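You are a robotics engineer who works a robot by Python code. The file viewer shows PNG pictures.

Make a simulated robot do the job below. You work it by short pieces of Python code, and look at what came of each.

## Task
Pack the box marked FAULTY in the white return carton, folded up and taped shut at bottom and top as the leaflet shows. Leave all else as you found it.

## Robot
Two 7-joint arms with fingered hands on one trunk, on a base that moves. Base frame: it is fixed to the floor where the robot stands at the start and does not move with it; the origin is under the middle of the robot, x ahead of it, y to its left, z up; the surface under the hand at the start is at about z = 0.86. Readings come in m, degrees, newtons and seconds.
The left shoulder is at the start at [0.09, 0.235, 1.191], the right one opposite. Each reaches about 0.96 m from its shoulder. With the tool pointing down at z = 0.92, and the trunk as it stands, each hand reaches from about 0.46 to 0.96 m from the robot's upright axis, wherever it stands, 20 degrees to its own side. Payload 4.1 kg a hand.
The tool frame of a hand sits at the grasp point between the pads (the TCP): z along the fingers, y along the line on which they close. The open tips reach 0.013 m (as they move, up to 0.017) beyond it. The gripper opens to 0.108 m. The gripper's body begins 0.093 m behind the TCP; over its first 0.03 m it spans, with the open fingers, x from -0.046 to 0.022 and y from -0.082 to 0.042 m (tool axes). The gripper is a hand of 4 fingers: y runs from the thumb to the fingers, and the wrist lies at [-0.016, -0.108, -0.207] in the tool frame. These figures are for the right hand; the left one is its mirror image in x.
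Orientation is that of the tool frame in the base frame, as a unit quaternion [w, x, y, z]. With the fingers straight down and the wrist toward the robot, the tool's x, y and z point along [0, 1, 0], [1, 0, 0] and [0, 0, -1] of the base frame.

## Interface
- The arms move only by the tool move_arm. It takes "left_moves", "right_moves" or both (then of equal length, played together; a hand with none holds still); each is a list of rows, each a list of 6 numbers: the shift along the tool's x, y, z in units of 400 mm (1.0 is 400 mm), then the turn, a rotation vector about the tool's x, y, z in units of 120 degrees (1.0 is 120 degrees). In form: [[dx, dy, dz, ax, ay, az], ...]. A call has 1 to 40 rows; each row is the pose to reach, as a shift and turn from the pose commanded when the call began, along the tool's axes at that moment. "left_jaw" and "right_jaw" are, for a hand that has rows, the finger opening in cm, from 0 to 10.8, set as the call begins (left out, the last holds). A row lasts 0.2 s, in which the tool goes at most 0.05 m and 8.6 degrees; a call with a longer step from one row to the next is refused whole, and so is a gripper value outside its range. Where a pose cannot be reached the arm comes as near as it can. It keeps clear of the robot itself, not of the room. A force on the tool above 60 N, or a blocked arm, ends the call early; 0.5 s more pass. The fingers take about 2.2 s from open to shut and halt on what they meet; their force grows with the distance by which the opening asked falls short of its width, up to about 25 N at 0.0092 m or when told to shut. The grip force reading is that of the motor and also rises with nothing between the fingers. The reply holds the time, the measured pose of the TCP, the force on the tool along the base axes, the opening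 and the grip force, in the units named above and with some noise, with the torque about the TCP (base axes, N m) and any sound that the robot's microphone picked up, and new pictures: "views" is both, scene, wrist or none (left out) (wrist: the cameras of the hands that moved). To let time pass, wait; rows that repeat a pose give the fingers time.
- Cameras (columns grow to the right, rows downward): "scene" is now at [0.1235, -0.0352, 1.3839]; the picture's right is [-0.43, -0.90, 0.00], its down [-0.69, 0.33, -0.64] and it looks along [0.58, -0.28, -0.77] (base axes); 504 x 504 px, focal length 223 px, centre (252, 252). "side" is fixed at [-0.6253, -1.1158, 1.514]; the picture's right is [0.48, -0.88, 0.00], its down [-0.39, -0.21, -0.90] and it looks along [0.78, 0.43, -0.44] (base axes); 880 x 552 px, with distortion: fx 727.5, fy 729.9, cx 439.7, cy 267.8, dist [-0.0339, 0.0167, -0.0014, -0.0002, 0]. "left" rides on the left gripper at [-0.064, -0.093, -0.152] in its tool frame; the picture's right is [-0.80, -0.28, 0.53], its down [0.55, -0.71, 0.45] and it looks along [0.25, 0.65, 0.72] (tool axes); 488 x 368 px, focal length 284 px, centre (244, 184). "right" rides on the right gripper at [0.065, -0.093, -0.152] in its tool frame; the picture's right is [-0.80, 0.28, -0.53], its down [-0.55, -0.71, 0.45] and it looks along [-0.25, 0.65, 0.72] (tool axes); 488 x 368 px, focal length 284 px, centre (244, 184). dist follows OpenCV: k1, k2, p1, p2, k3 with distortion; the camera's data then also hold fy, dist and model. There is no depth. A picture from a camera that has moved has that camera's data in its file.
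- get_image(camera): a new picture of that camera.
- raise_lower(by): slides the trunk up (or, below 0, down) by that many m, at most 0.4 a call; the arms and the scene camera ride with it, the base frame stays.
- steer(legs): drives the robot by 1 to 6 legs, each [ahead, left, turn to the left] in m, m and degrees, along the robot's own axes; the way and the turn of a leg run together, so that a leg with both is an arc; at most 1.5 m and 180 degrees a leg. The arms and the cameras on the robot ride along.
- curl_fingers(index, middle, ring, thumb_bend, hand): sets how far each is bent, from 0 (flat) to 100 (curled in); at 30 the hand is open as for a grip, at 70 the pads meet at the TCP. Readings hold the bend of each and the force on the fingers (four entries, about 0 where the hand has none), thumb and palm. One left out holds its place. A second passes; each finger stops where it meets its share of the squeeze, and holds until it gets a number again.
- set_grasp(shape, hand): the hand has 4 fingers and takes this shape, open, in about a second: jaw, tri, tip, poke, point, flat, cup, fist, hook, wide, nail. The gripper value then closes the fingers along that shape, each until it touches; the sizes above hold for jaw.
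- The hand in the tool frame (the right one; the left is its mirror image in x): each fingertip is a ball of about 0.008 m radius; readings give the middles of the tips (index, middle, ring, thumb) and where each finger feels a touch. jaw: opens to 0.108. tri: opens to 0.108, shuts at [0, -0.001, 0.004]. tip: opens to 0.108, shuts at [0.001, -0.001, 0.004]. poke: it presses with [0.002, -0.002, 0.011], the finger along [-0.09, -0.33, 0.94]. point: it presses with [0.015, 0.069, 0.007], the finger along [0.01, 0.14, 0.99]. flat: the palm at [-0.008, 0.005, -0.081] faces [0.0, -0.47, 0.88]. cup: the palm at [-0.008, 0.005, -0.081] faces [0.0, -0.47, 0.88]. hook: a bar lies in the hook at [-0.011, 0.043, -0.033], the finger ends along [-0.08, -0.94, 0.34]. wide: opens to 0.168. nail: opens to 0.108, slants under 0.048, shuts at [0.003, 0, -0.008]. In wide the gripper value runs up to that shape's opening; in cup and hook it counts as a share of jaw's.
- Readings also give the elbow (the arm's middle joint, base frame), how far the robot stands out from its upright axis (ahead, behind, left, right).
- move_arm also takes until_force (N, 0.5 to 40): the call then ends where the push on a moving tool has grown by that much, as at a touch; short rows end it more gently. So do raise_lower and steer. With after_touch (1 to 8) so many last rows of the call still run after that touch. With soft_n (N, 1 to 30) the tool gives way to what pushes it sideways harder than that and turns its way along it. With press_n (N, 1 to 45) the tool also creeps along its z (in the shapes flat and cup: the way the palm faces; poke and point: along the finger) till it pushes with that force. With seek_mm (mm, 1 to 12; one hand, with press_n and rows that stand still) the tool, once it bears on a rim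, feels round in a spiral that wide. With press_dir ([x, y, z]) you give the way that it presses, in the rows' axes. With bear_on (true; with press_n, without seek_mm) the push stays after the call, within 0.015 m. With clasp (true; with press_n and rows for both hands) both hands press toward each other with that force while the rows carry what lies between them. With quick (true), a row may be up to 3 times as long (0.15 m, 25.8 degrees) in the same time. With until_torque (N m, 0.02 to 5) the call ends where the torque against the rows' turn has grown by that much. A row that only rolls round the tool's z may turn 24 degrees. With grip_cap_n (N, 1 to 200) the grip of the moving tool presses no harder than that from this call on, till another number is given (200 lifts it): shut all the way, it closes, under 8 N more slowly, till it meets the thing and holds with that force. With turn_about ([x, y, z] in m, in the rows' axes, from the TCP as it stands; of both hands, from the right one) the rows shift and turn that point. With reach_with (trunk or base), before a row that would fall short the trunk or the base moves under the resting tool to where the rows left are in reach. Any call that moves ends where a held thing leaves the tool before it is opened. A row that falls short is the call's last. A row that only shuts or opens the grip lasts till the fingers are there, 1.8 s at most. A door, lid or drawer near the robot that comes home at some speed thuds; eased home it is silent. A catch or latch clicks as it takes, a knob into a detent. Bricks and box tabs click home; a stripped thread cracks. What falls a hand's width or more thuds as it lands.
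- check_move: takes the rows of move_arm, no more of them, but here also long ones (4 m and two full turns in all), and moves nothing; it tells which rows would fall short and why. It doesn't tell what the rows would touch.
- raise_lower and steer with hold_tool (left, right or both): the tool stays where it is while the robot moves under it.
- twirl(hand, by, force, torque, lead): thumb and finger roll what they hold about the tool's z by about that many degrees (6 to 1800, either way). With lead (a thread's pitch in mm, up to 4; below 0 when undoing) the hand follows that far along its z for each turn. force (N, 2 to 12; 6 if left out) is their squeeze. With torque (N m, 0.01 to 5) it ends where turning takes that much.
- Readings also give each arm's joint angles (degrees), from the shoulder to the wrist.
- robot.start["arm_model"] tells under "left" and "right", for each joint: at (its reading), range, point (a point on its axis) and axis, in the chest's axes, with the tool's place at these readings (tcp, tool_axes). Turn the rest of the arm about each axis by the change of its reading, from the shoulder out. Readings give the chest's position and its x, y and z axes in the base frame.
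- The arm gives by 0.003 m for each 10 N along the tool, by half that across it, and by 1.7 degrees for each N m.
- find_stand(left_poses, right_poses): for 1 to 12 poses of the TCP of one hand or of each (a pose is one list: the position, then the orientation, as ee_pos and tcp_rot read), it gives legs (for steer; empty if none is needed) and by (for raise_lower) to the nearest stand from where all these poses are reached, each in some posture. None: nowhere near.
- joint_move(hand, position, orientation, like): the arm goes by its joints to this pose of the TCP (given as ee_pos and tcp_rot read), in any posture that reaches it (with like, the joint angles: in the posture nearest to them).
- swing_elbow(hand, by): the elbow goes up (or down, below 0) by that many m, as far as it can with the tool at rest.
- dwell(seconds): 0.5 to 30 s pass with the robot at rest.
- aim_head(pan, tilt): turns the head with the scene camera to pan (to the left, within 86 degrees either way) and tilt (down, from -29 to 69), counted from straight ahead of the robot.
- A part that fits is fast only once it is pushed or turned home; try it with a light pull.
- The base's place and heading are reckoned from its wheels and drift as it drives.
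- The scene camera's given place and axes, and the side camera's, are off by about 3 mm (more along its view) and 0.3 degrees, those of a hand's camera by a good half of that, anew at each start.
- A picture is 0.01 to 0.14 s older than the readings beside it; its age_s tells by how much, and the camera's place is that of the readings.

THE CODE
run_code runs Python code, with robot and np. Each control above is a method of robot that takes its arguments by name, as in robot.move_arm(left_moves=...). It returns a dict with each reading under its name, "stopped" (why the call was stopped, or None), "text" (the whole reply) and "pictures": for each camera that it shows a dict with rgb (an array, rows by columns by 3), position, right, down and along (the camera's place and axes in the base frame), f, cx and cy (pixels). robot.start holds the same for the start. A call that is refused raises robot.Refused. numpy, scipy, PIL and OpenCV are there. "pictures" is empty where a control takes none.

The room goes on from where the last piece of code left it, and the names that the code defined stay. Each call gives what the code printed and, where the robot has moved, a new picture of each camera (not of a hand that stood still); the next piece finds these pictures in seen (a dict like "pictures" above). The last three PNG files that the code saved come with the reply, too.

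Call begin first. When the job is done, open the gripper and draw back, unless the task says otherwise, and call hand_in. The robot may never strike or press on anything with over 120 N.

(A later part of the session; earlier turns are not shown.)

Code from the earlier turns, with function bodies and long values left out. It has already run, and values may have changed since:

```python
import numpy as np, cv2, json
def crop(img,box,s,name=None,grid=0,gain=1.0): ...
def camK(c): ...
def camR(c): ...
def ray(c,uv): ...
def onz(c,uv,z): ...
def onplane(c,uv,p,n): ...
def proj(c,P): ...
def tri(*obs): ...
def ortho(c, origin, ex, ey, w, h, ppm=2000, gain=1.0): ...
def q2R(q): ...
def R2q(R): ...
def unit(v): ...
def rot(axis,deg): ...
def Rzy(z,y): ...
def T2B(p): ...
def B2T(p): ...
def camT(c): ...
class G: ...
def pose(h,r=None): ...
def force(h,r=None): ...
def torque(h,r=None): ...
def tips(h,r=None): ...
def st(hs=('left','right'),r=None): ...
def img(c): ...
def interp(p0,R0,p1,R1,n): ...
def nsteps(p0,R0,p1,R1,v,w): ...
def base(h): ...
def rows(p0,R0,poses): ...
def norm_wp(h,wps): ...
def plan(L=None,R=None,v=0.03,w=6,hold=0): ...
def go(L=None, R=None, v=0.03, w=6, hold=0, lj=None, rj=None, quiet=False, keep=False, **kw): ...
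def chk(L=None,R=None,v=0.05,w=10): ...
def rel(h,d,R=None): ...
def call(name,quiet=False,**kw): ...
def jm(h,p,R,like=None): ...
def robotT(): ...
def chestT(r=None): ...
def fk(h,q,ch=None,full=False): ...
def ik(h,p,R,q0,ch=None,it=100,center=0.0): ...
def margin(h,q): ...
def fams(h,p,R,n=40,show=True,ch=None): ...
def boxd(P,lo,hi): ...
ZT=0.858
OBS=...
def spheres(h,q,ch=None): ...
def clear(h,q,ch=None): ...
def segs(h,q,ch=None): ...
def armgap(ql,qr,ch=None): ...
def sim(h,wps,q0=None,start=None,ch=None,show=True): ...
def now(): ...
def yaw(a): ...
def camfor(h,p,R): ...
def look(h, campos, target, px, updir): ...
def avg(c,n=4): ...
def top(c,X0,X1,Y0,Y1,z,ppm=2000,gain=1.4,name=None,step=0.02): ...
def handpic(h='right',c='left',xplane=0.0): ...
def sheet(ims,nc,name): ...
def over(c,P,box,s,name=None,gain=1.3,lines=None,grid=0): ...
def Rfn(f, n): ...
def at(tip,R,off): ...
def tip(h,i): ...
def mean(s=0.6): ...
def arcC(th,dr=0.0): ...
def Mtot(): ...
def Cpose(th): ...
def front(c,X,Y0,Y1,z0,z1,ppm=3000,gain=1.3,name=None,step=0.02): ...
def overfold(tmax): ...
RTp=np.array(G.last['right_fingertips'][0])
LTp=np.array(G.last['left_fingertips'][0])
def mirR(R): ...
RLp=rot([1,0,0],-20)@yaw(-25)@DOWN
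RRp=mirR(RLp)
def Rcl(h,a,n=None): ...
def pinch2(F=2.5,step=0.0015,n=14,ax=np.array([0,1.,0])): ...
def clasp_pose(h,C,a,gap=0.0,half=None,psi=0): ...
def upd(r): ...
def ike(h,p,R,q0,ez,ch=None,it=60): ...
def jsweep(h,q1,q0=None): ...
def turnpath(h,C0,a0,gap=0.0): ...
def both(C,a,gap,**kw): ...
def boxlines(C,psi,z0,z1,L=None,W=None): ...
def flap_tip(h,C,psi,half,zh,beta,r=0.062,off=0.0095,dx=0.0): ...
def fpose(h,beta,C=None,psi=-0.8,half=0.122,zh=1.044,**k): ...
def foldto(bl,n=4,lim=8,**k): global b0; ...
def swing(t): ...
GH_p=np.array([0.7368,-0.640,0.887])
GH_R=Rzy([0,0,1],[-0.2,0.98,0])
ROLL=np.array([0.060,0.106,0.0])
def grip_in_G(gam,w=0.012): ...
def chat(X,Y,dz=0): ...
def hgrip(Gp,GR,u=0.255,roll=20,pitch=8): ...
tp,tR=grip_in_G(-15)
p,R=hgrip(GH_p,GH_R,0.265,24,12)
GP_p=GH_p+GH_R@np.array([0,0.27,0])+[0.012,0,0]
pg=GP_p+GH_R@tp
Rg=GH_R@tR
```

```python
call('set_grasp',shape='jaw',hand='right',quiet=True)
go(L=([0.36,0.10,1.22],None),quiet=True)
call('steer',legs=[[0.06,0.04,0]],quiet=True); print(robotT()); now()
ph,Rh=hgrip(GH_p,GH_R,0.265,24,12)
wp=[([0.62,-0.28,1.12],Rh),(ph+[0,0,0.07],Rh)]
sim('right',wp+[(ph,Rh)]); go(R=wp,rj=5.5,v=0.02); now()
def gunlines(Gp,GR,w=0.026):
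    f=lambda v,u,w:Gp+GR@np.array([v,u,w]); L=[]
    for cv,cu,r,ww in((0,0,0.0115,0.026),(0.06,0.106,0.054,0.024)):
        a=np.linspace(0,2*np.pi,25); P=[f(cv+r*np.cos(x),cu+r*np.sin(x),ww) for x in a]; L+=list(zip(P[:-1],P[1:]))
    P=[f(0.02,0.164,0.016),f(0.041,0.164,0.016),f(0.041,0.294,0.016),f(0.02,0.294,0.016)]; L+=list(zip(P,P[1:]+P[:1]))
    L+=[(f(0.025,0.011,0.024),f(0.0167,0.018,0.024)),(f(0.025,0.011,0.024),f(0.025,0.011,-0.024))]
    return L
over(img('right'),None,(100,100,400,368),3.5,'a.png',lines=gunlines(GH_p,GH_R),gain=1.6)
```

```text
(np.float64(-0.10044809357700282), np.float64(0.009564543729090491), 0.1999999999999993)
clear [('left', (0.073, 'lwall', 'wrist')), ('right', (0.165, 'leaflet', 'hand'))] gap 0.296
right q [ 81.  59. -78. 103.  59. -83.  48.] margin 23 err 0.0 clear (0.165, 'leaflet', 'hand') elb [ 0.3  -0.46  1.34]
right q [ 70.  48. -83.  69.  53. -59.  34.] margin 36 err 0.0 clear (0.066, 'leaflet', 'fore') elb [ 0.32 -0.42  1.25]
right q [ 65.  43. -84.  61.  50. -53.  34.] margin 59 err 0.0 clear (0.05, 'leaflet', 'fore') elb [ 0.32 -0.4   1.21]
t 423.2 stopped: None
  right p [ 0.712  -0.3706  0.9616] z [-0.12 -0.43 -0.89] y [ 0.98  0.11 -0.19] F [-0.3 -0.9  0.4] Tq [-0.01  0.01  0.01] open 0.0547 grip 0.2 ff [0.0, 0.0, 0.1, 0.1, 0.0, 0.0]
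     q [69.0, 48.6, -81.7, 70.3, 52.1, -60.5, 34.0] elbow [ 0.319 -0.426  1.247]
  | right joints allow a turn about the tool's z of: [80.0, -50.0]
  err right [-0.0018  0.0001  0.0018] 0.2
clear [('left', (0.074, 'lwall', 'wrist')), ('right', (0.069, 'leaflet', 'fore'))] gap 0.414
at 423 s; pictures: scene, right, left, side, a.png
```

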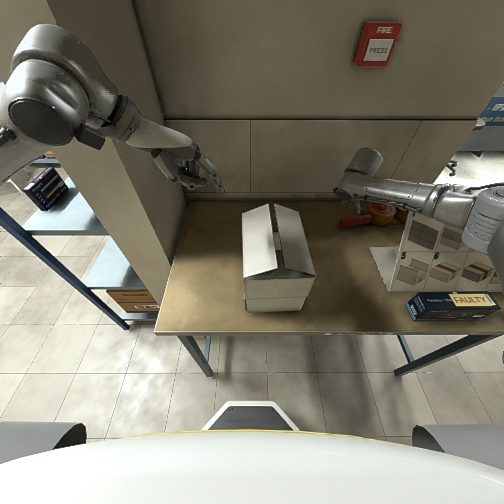

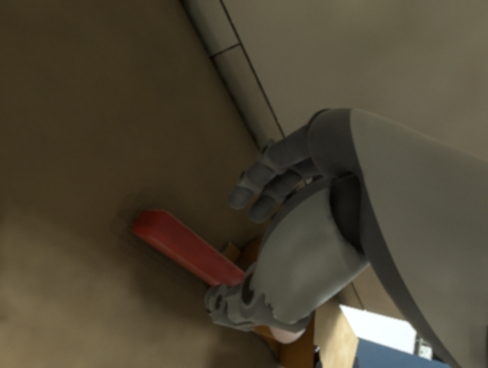

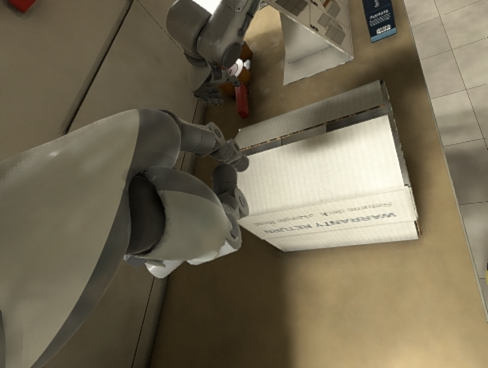

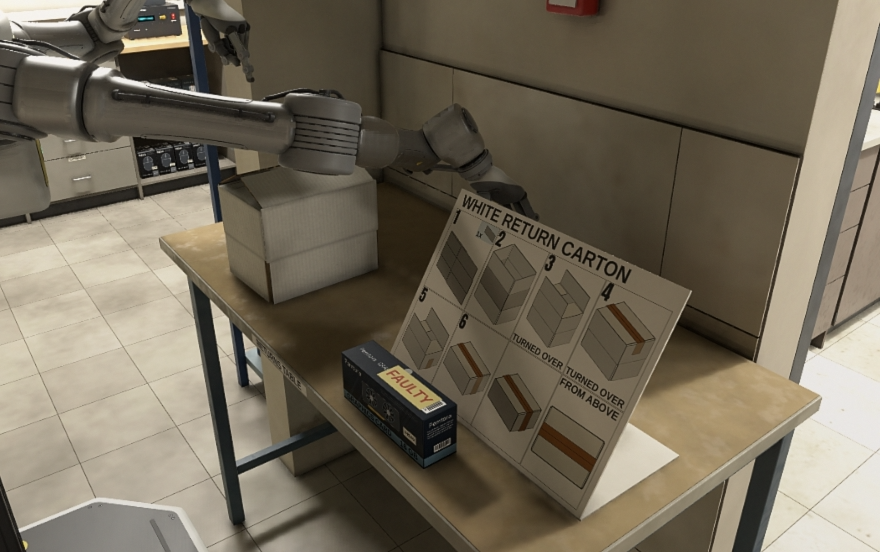

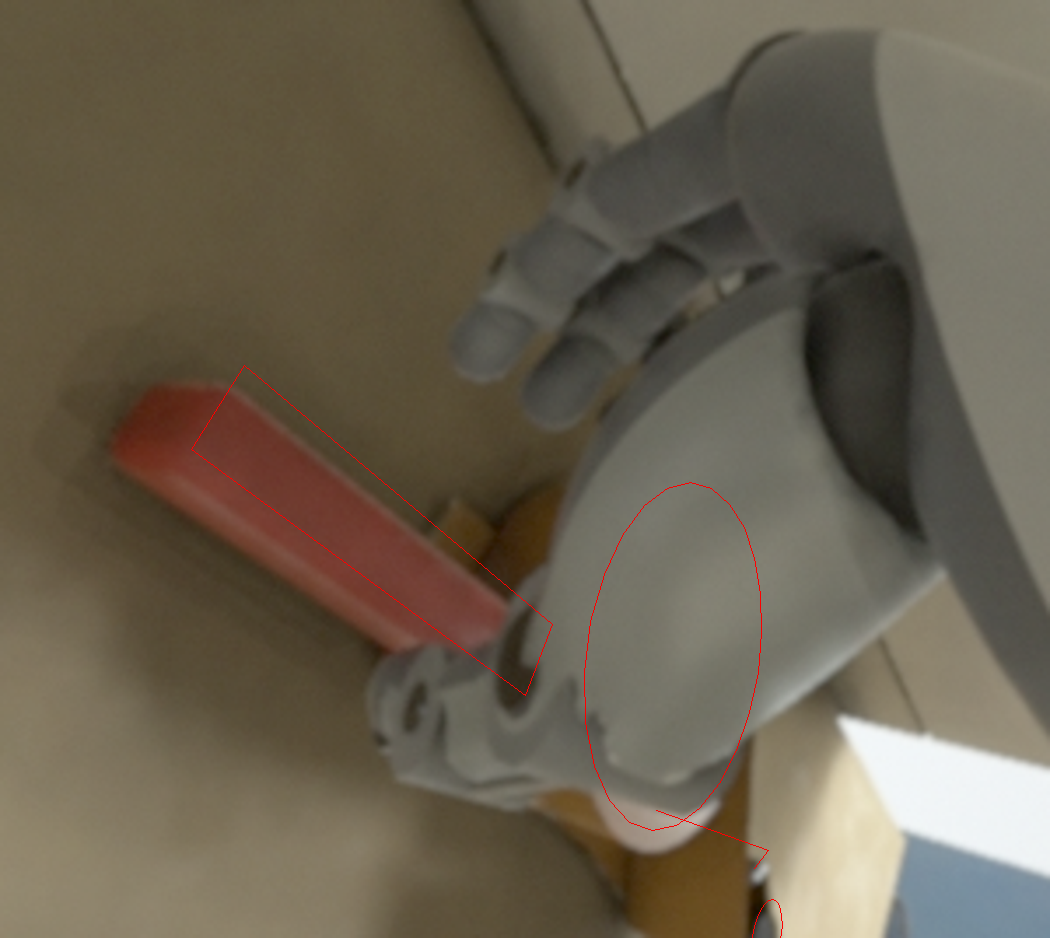

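```python
DG=np.array([-0.004,0,0]); 
go(R=(ph+DG,Rh),v=0.012,until_force=5,keep=True); now()
go(R=(ph+DG,Rh),rj=0,hold=10,keep=True)
print(tips('right'))
```

```text
t 426.5 stopped: None
  right p [ 0.712  -0.3715  0.8885] z [-0.12 -0.43 -0.89] y [ 0.98  0.11 -0.19] F [ 0.1  0.1 -0.6] Tq [-0.05  0.01 -0.01] open 0.0547 grip 0.1 ff [0.1, 0.1, 0.1, 0.0, 0.0, 0.1]
     q [63.8, 43.4, -82.4, 62.4, 48.2, -54.6, 34.8] elbow [ 0.315 -0.408  1.206]
  | right joints allow a turn about the tool's z of: [70.0, -40.0]
  err right [ 0.0021 -0.0008 -0.0013] 0.2
clear [('left', (0.073, 'lwall', 'wrist')), ('right', (0.051, 'leaflet', 'fore'))] gap 0.436
t 430.4 stopped: None
  right p [ 0.7123 -0.3716  0.8883] z [-0.12 -0.43 -0.89] y [ 0.98  0.11 -0.19] F [1.  0.1 0.2] Tq [-0.   -0.11  0.12] open 0.0146 grip 25.2 ff [12.7, 7.8, 3.9, 0.0, 23.5, 0.0]
     q [63.7, 43.5, -82.3, 62.6, 48.0, -54.3, 34.9] elbow [ 0.318 -0.407  1.206]
  | right_touch: [[0.0092, 0.0089, 0.0051], [-0.0107, 0.0095, 0.0051], [-0.0268, 0.0086, 0.0002], [-0.0012, -0.0145, 0.0018]]
  | right joints allow a turn about the tool's z of: [70.0, -40.0]
  err right [ 0.0025 -0.0008 -0.0015] 0.2
[[ 0.7225 -0.3634  0.8778]
 [ 0.7276 -0.3806  0.8866]
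 [ 0.7307 -0.3945  0.8969]
 [ 0.6938 -0.3762  0.8892]]
at 430 s; pictures: scene, right, side
```

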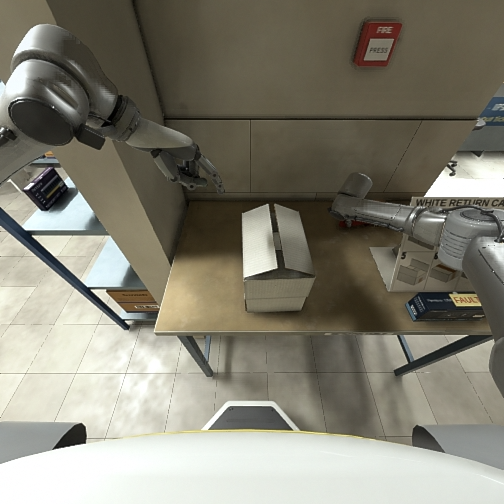

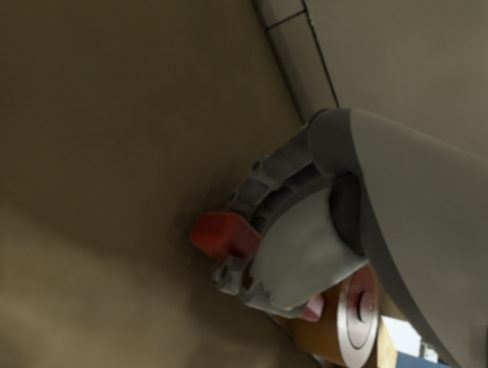

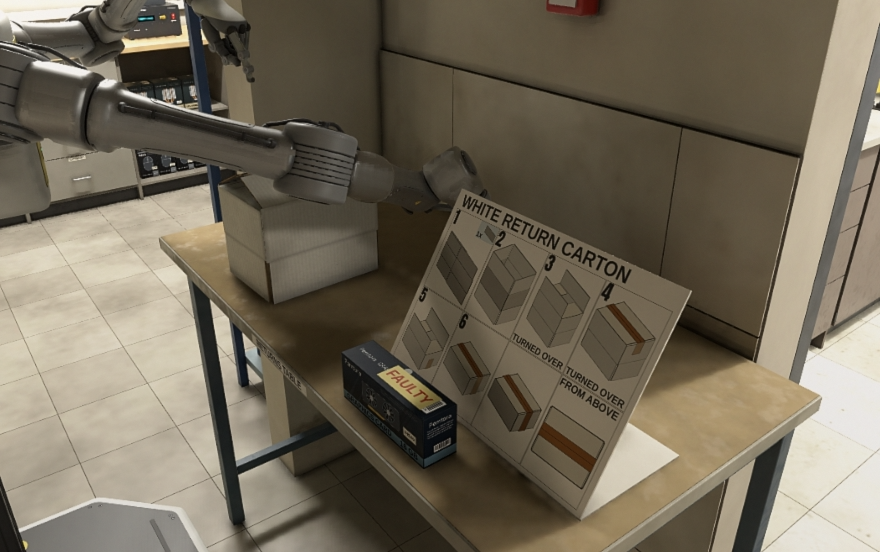

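```python
CT=dict(C=np.array([0.4555,-0.057]),psi=2.4,top=1.048,peak=1.09)
def cartd(P):
    Q=(P-np.r_[CT['C'],0])@yaw(CT['psi'])
    return np.minimum(boxd(Q,[-0.124,-0.087,ZT],[0.124,0.087,CT['top']]),boxd(Q,[-0.124,-0.04,ZT],[0.124,0.04,CT['peak']]))
OBS['carton']=cartd
p0=ph+DG
wp=[(p0+[-0.003,0.07,0.001],Rh),(p0+[0.002,0.18,0.001],yaw(-18)@Rh)]
sim('right',wp)
for w in wp: go(R=w,v=0.01,w=2,keep=True); now()
```

```text
right q [ 65.  39. -82.  65.  45. -60.  40.] margin 55 err 0.0 clear (0.033, 'carton', 'cam') elb [ 0.33 -0.38  1.2 ]
right q [ 69.  20. -81.  47.  47. -73.  54.] margin 42 err 0.0 clear (0.006, 'carton', 'fore') elb [ 0.36 -0.25  1.18]
t 432.5 stopped: None
  right p [ 0.7082 -0.3022  0.8867] z [-0.13 -0.43 -0.89] y [ 0.98  0.11 -0.19] F [-0.4 -1.8 -1.2] Tq [-0.02 -0.04 -0.1 ] open 0.0146 grip 25.1 ff [14.0, 6.3, 2.5, 0.0, 23.1, 0.0]
     q [65.8, 39.3, -83.4, 65.5, 46.0, -59.9, 41.2] elbow [ 0.331 -0.382  1.198]
  | right_touch: [[0.009, 0.0087, 0.0051], [-0.0097, 0.0089, 0.0057], [-0.0266, 0.0069, 0.0008], [-0.0007, -0.0142, 0.0024]]
  | right joints allow a turn about the tool's z of: [60.0, -40.0]
  err right [ 0.0014 -0.0015 -0.0041] 0.4
clear [('left', (0.074, 'lwall', 'wrist')), ('right', (0.032, 'carton', 'cam'))] gap 0.382
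t 436.2 stopped: None
  right p [ 0.7148 -0.1903  0.8872] z [-0.25 -0.37 -0.89] y [ 0.96 -0.19 -0.19] F [1.  0.5 0.1] Tq [ 0.   -0.1   0.16] open 0.0141 grip 25.6 ff [13.3, 7.3, 3.8, 0.0, 23.7, 0.0]
     q [70.3, 21.3, -82.9, 48.7, 48.1, -72.2, 54.9] elbow [ 0.358 -0.26   1.184]
  | right_touch: [[0.0086, 0.0088, 0.005], [-0.0093, 0.0091, 0.0048], [-0.0268, 0.0088, 0.001], [-0.0012, -0.0144, 0.0019]]
  | right joints allow a turn about the tool's z of: [20.0, -50.0]
  err right [ 0.003   0.0004 -0.0036] 0.5
clear [('left', (0.073, 'lwall', 'wrist')), ('right', (0.005, 'carton', 'fore'))] gap 0.299
at 436 s; pictures: scene, right, side
```

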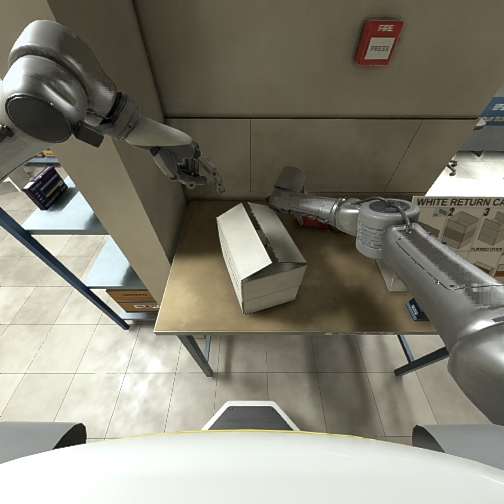

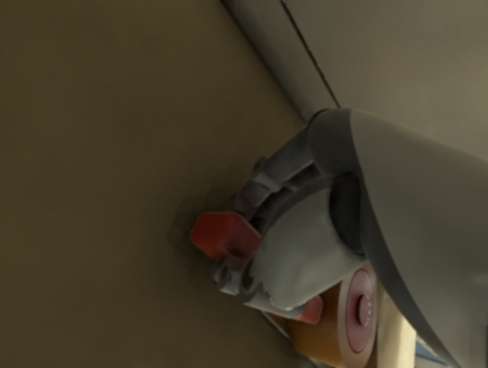

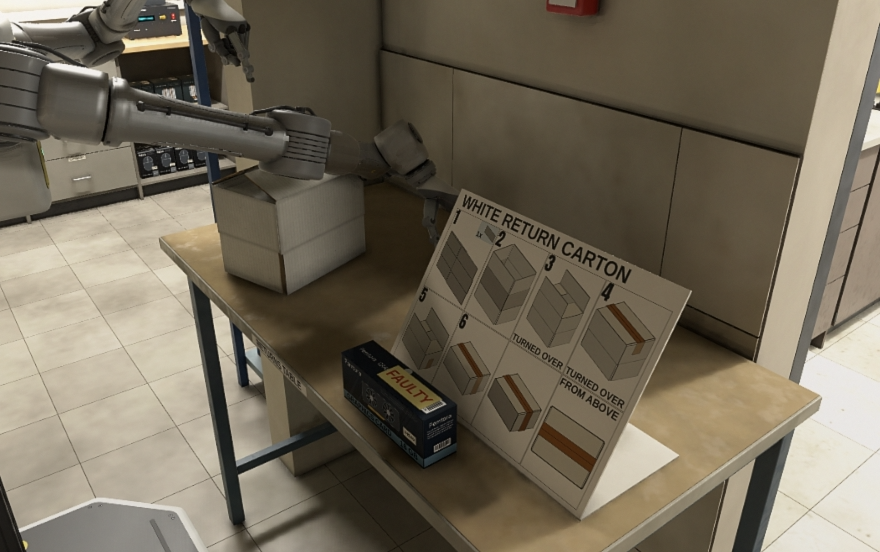

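```python
go(R=rel('right',[0,0,0]),rj=5,hold=6,keep=True,quiet=True)
go(R=[rel('right',[0,0,0.045]),rel('right',[0,-0.07,0.10])],v=0.008,quiet=True)
_sph=spheres
def spheres(h,q,ch=None):
    return [(p,0.075 if n=='fore' else r,n) for p,r,n in _sph(h,q,ch)]
def safe(h,wps,lim=0.015,q0=None):
    # simulate, refuse if clearance is under lim
    q=np.array(G.last[h+'_joint angles'] if q0 is None else q0,float); cur=base(h); wc=(9,); c0=clear(h,q)[0]
    for tg in norm_wp(h,wps):
        for p,R in interp(*cur,*tg,nsteps(*cur,*tg,0.04,8)):
            q,e=ik(h,p,R,q,None,it=12,center=3); c=clear(h,q)
            if c[0]<wc[0]: wc=c
            if e>0.004: raise RuntimeError('unreachable %s %s'%(h,q.round(0)))
        cur=tg
    if wc[0]<min(lim,c0-0.003): raise RuntimeError('too close %s %s'%(h,wc))
    return wc
def sgo(L=None,R=None,lim=0.015,**k):
    if L is not None: safe('left',L,lim)
    if R is not None: safe('right',R,lim)
    return go(L=L,R=R,**k)
st('right')
c=avg('scene',3); top(c,0.26,0.64,-0.22,0.16,1.047,2500,1.2,'a.png')
```

```text
t 443.1 stopped: None
  right p [ 0.7122 -0.2615  0.9886] z [-0.25 -0.37 -0.89] y [ 0.96 -0.19 -0.19] F [-0.2 -0.2 -0.1] Tq [-0.01 -0.01  0.  ] open 0.0486 grip 0.0 ff [0.0, 0.1, 0.0, 0.1, 0.0, 0.0]
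     q [73.6, 35.9, -78.1, 64.9, 50.7, -79.7, 51.7] elbow [ 0.356 -0.343  1.246]
  | right joints allow a turn about the tool's z of: [50.0, -60.0]
at 443 s; pictures: scene, right, side, a.png
```

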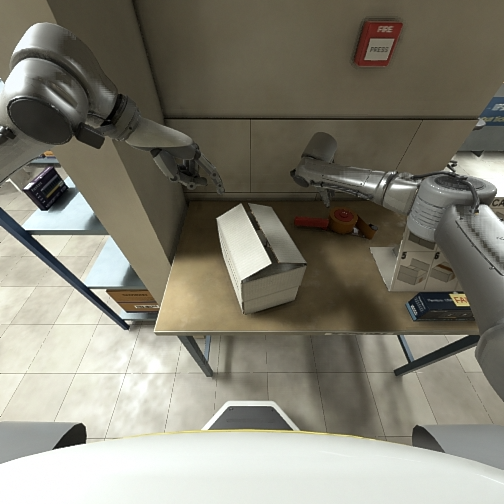

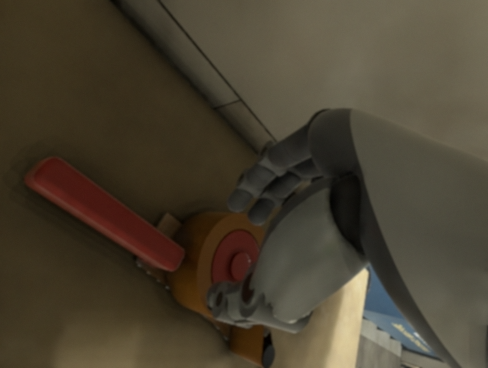

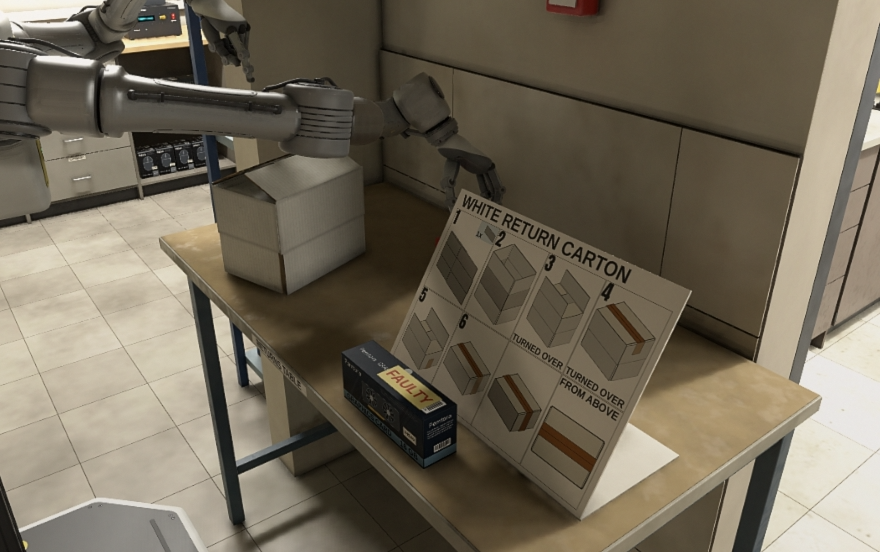

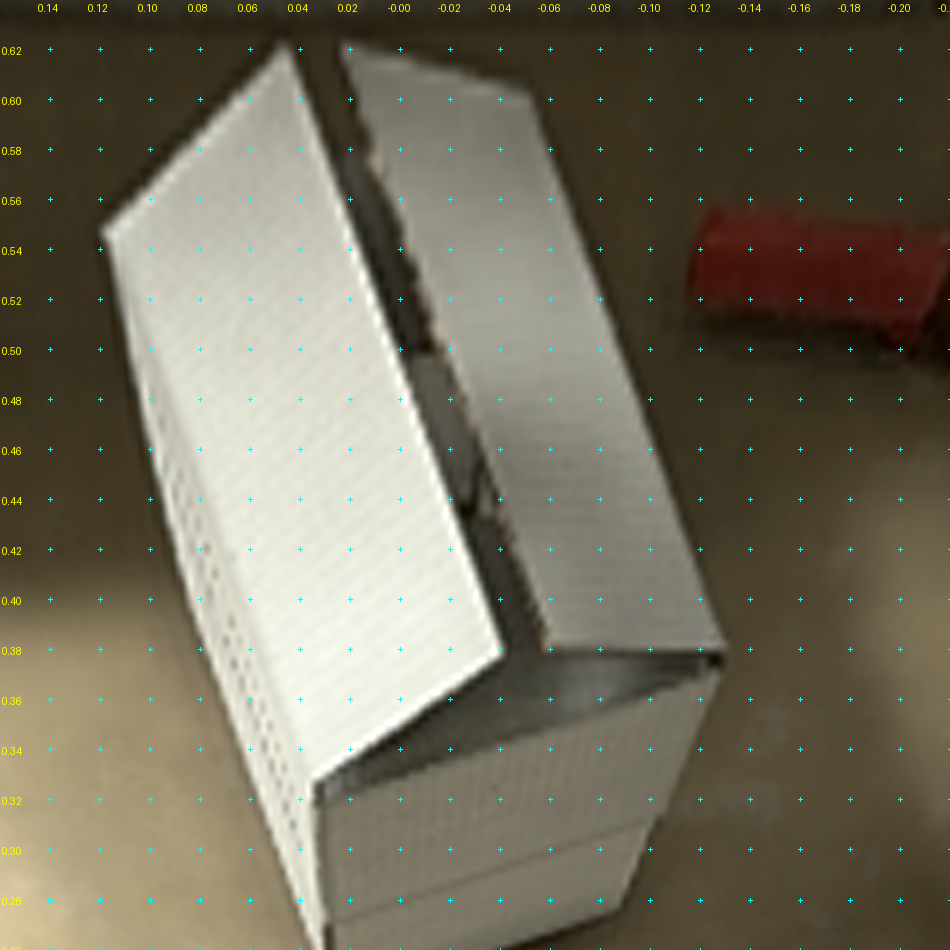

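```python
CT.update(C=np.array([0.463,-0.007]),psi=19.5)
sgo(R=[([0.62,-0.30,1.12],None),([0.48,-0.30,1.12],yaw(19)@RRp)],quiet=True)
call('set_grasp',shape='point',hand='right',quiet=True); mean(0.8)
def ppose(h,C,psi,half,z,dx=0):
    s=1 if h=='left' else -1
    return at(np.array([C[0],C[1],z])+yaw(psi)@np.array([dx,s*(half+0.008),0]),yaw(psi)@(RLp if h=='left' else RRp),LTp if h=='left' else RTp)
C=CT['C']
sgo(L=[ppose('left',C,19.3,0.13,1.12),ppose('left',C,19.3,0.096,1.02)],R=[ppose('right',C,19.3,0.13,1.10),ppose('right',C,19.3,0.096,1.02)],v=0.02,keep=True,quiet=True,lim=0.0); now()
pinch2(F=2.5,ax=yaw(19.3)@np.array([0,1.,0]))
```

```text
Traceback (most recent call last):
  File "code74", line 9, in <module>
    sgo(L=[ppose('left',C,19.3,0.13,1.12),ppose('left',C,19.3,0.096,1.02)],R=[ppose('right',C,19.3,0.13,1.10),ppose('right',C,19.3,0.096,1.02)],v=0.02,keep=True,quiet=True,lim=0.0); now()
    ~~~^^^^^^^^^^^^^^^^^^^^^^^^^^^^^^^^^^^^^^^^^^^^^^^^^^^^^^^^^^^^^^^^^^^^^^^^^^^^^^^^^^^^^^^^^^^^^^^^^^^^^^^^^^^^^^^^^^^^^^^^^^^^^^^^^^^^^^^^^^^^^^^^^^^^^^^^^^^^^^^^^^^^^^^^^^^^^
  File "code73", line 19, in sgo
    if L is not None: safe('left',L,lim)
                      ~~~~^^^^^^^^^^^^^^
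  File "code73", line 14, in safe
    if e>0.004: raise RuntimeError('unreachable %s %s'%(h,q.round(0)))
                ^^^^^^^^^^^^^^^^^^^^^^^^^^^^^^^^^^^^^^^^^^^^^^^^^^^^^^
RuntimeError: unreachable left [  41.   28.   -6.  144.   65. -115.   33.]
at 450 s; pictures: scene, right, side
```

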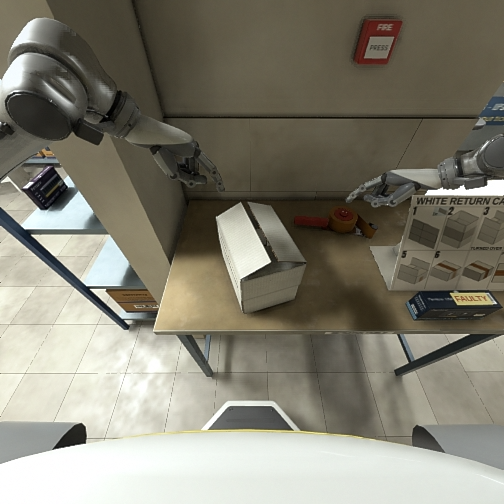

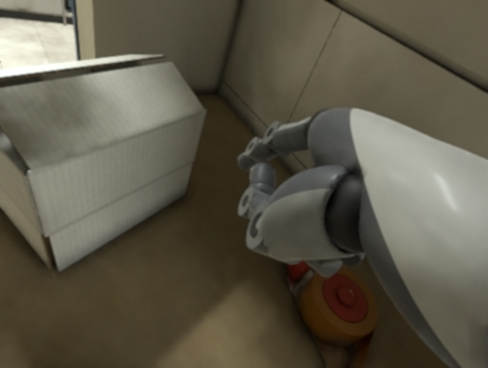

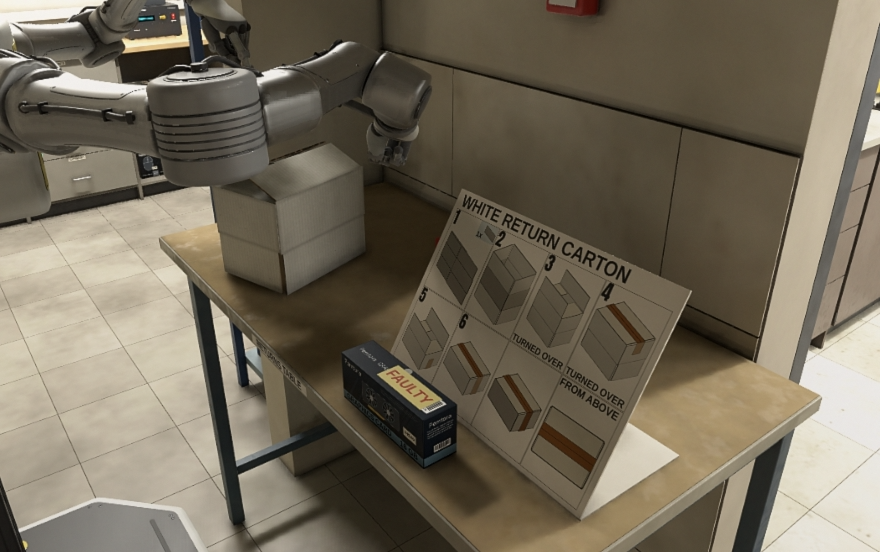

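```python
call('steer',legs=[[-0.08,-0.04,0]],quiet=True); print(robotT()); now()
c=avg('scene',3); top(c,0.26,0.64,-0.22,0.16,1.047,2500,1.2,'a.png')
```

```text
(np.float64(-0.17582114553486694), np.float64(-0.033738031697287105), 0.09999999999999787)
clear [('left', (0.156, 'lwall', 'fore')), ('right', (0.137, 'leaflet', 'hand'))] gap 0.435
at 451 s; pictures: scene, right, left, side, a.png
```

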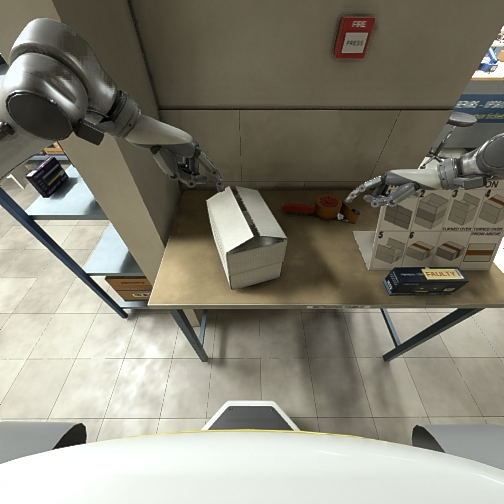

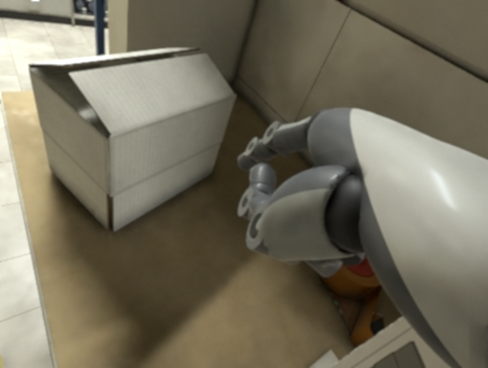

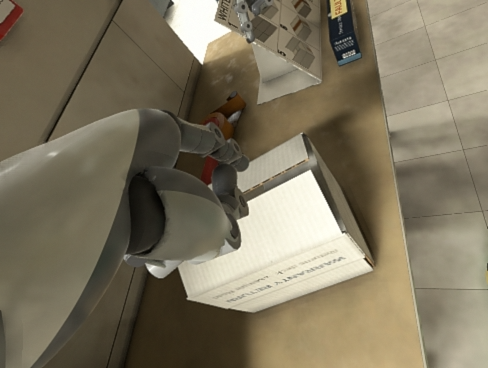

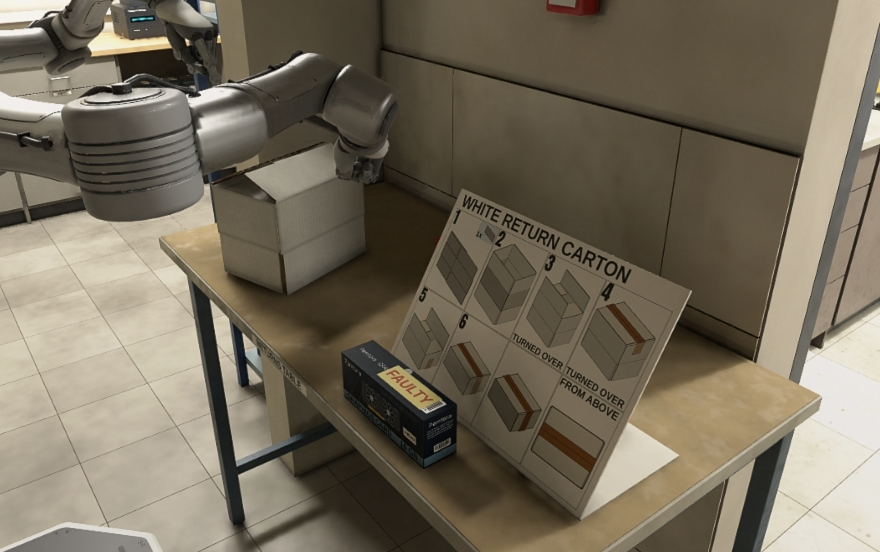

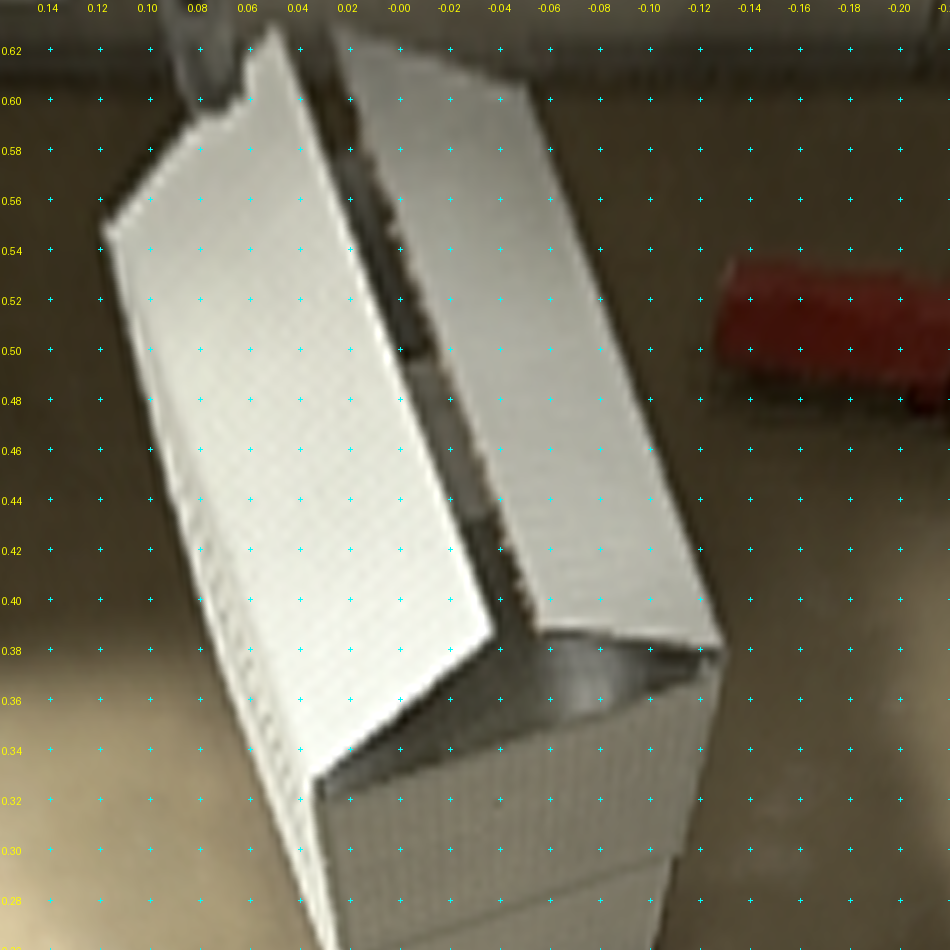

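```python
C=np.array([0.463,-0.0065])
sgo(L=[ppose('left',C,19,0.13,1.13),ppose('left',C,19,0.095,1.02)],R=[ppose('right',C,19,0.13,1.10),ppose('right',C,19,0.095,1.02)],v=0.02,keep=True,quiet=True,lim=0.0); now()
pinch2(F=2.5,ax=yaw(19)@np.array([0,1.,0]))
```

```text
clear [('left', (0.08, 'carton', 'hand')), ('right', (0.074, 'carton', 'hand'))] gap 0.302
6 [3.4, 0.0, 0.1, 0.0, 0.1, 0.0] [3.9, 0.0, 0.1, 0.1, 0.0, 0.0] [0.4347 0.0873 1.0196] [ 0.4948 -0.0982  1.0198]
at 460 s; pictures: scene, right, left, side
```

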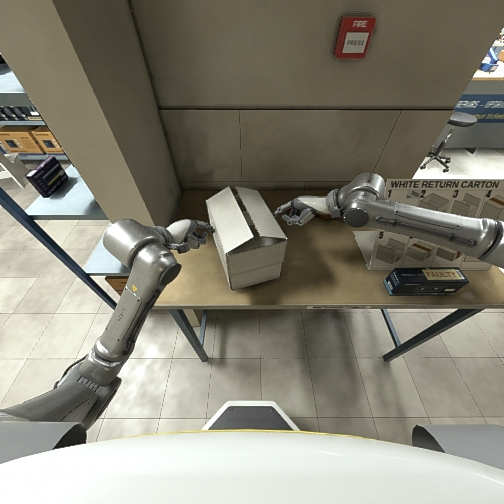

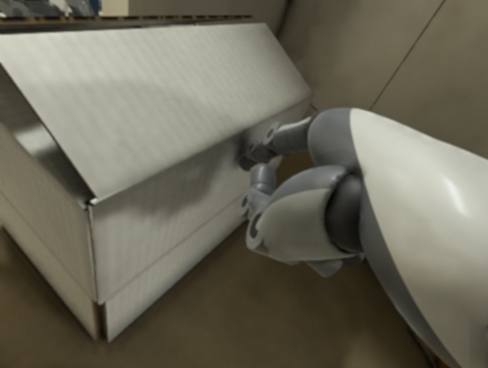

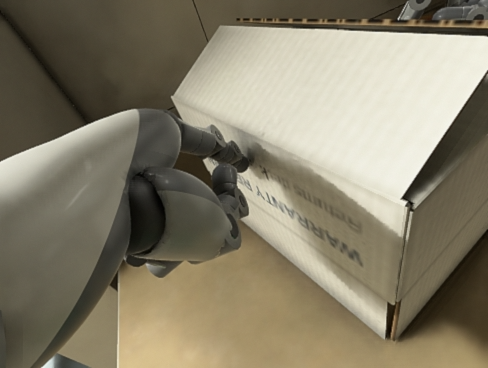

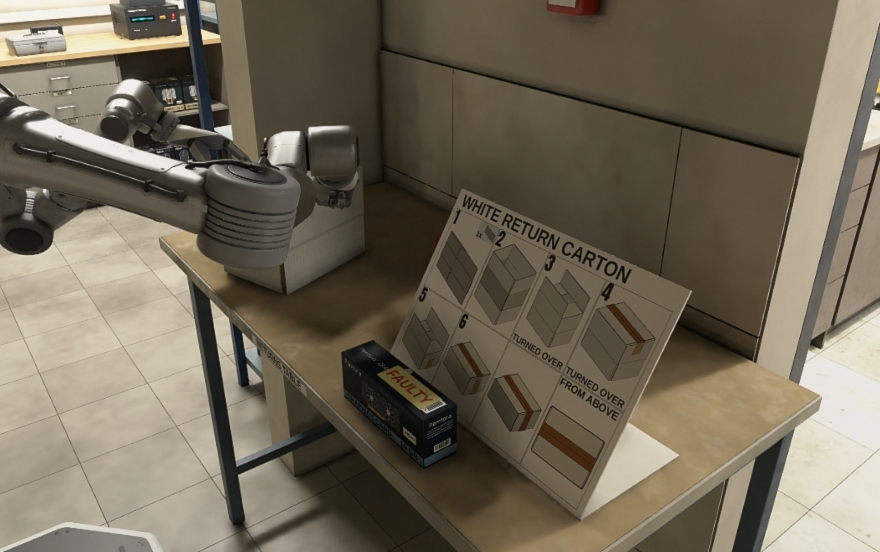

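```python
half=np.linalg.norm(G.cmd['left'][0]+G.cmd['left'][1]@LTp-(G.cmd['right'][0]+G.cmd['right'][1]@RTp))/2-0.008; print(half)
Cn=np.array([0.445,-0.04])
def pp(h): return [ppose(h,C,19,half,1.026)]+[ppose(h,C+(Cn-C)*t,19*(1-t),half,1.026) for t in (0.25,0.5,0.75,1)]+[ppose(h,Cn,0,half,1.0205)]
del OBS['carton']
sgo(L=pp('left'),R=pp('right'),v=0.005,w=2,hold=2,keep=True)
CT.update(C=Cn,psi=0); OBS['carton']=cartd
c=avg('scene',3); top(c,0.28,0.62,-0.18,0.10,1.047,3200,1.2,'a.png',step=0.01)
```

```text
0.08699999999999997
t 464.7 stopped: None
  left p [0.3924 0.0982 1.0052] z [ 0.01 -0.34 -0.94] y [ 0.91 -0.39  0.15] F [ 0.4  5.4 -0.7] Tq [-0.06  0.01  0.36] open 0.0001 grip 0.0 ff [5.5, 0.0, 0.0, 0.0, 0.0, 0.0]
     q [19.6, 24.5, -16.5, 128.2, 38.8, -84.2, 26.6] elbow [0.053 0.344 0.973]
  right p [ 0.3903 -0.1747  1.006 ] z [ 0.    0.34 -0.94] y [0.91 0.39 0.14] F [ 0.1 -5.2  0.4] Tq [ 0.03  0.06 -0.34] open 0.1036 grip 0.0 ff [5.7, 0.1, 0.0, 0.0, 0.0, 0.0]
     q [37.6, 63.0, -54.5, 129.8, 38.3, -47.9, 61.8] elbow [ 0.099 -0.58   1.168]
  | left_touch: [[-0.0205, 0.0743, 0.006], -, -, -]
  | right_touch: [[0.0205, 0.0728, 0.0061], -, -, -]
  | left joints allow a turn about the tool's z of: [220.0, -50.0]
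  | right joints allow a turn about the tool's z of: [110.0, -30.0]
  err left [ 0.0014  0.0038 -0.0005] 0.8
  err right [0.0009 0.0007 0.0001] 0.6
at 465 s; pictures: scene, right, left, side, a.png
```

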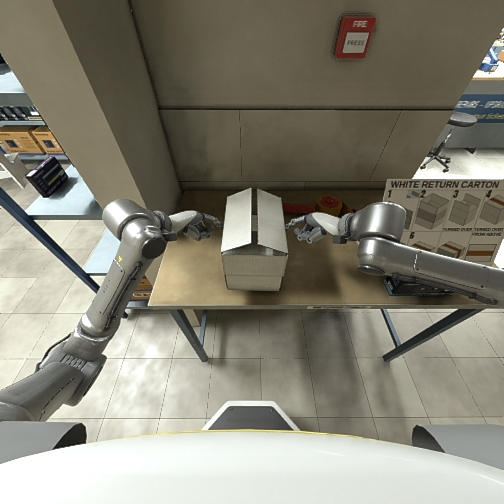

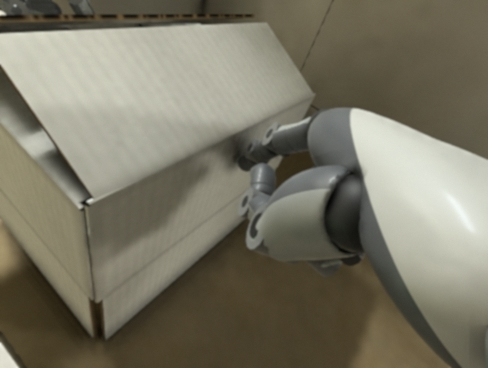

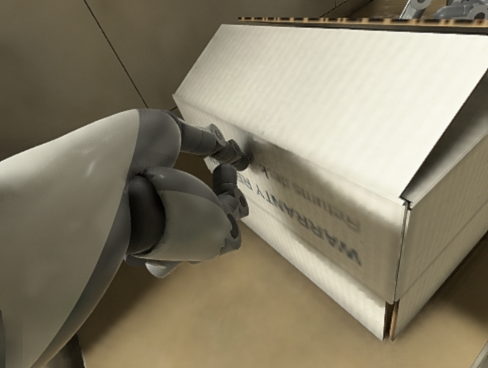

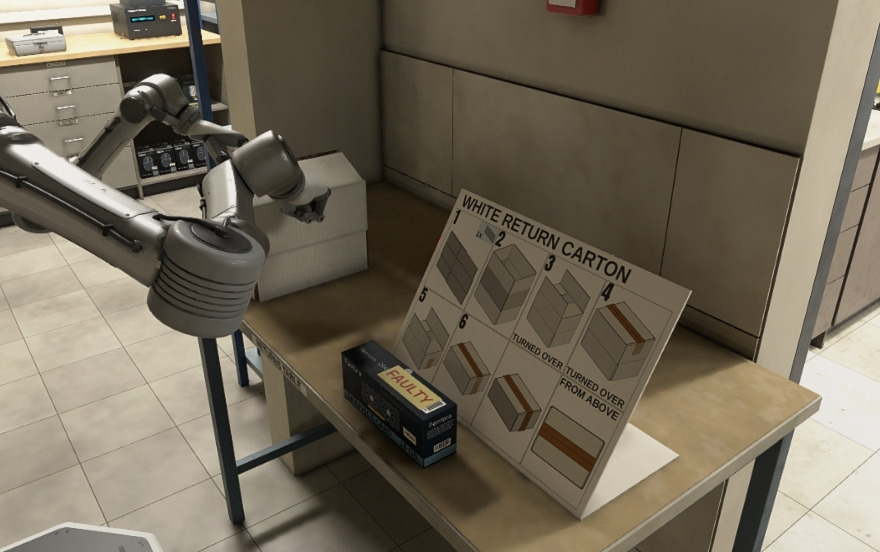

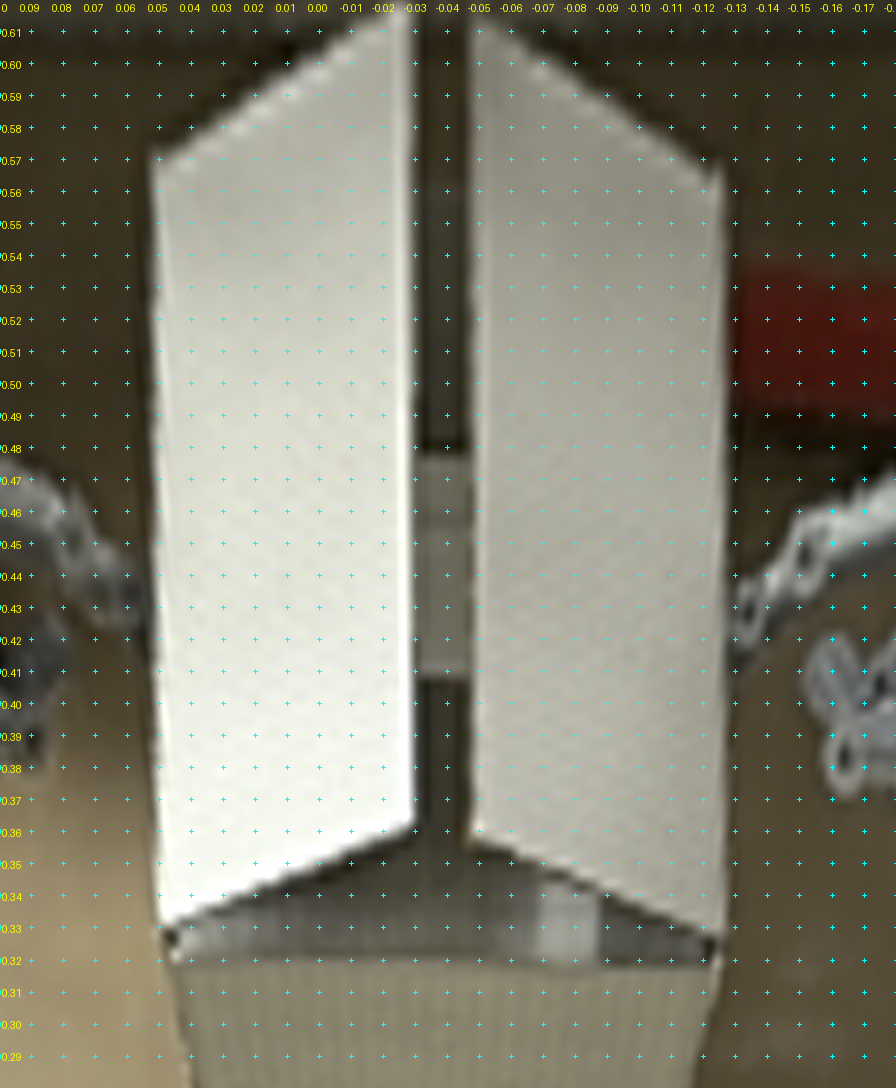

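```python
go(L=rel('left',[-0.003,0,-0.0008]),R=rel('right',[0.003,0,-0.0008]),hold=2,keep=True,quiet=True)
go(L=rel('left',[0,0.02,0]),R=rel('right',[0,-0.02,0]),v=0.004,quiet=True)
sgo(L=rel('left',[-0.02,0.04,0.10]),R=rel('right',[0.02,-0.08,0.08]),quiet=True)
call('swing_elbow',hand='left',by=0.18,quiet=True); st(); now()
c=avg('scene',3); top(c,0.28,0.62,-0.18,0.10,1.047,3200,1.2,'a.png',step=0.01)
```

```text
t 469.9 stopped: None
  left p [0.3686 0.1539 1.1057] z [ 0.   -0.34 -0.94] y [ 0.91 -0.4   0.15] F [-0.5  0.6  0.7] Tq [ 0.02 -0.01  0.01] open 0.0 grip 0.1 ff [0.1, 0.0, 0.0, 0.1, 0.0, 0.0]
     q [32.4, 67.2, -30.3, 137.4, 59.3, -59.4, 51.2] elbow [0.065 0.536 1.183]
  right p [ 0.4125 -0.2736  1.0831] z [-0.    0.34 -0.94] y [0.91 0.4  0.14] F [-0.1 -0.9 -0.4] Tq [-0.02  0.04  0.03] open 0.0001 grip 0.0 ff [0.1, 0.0, 0.0, 0.0, 0.1, 0.0]
     q [44.2, 81.2, -51.0, 128.1, 66.0, -37.5, 46.8] elbow [ 0.059 -0.624  1.279]
clear [('left', (0.134, 'lwall', 'hand')), ('right', (0.157, 'leaflet', 'hand'))] gap 0.446
at 470 s; pictures: scene, right, left, side, a.png
```

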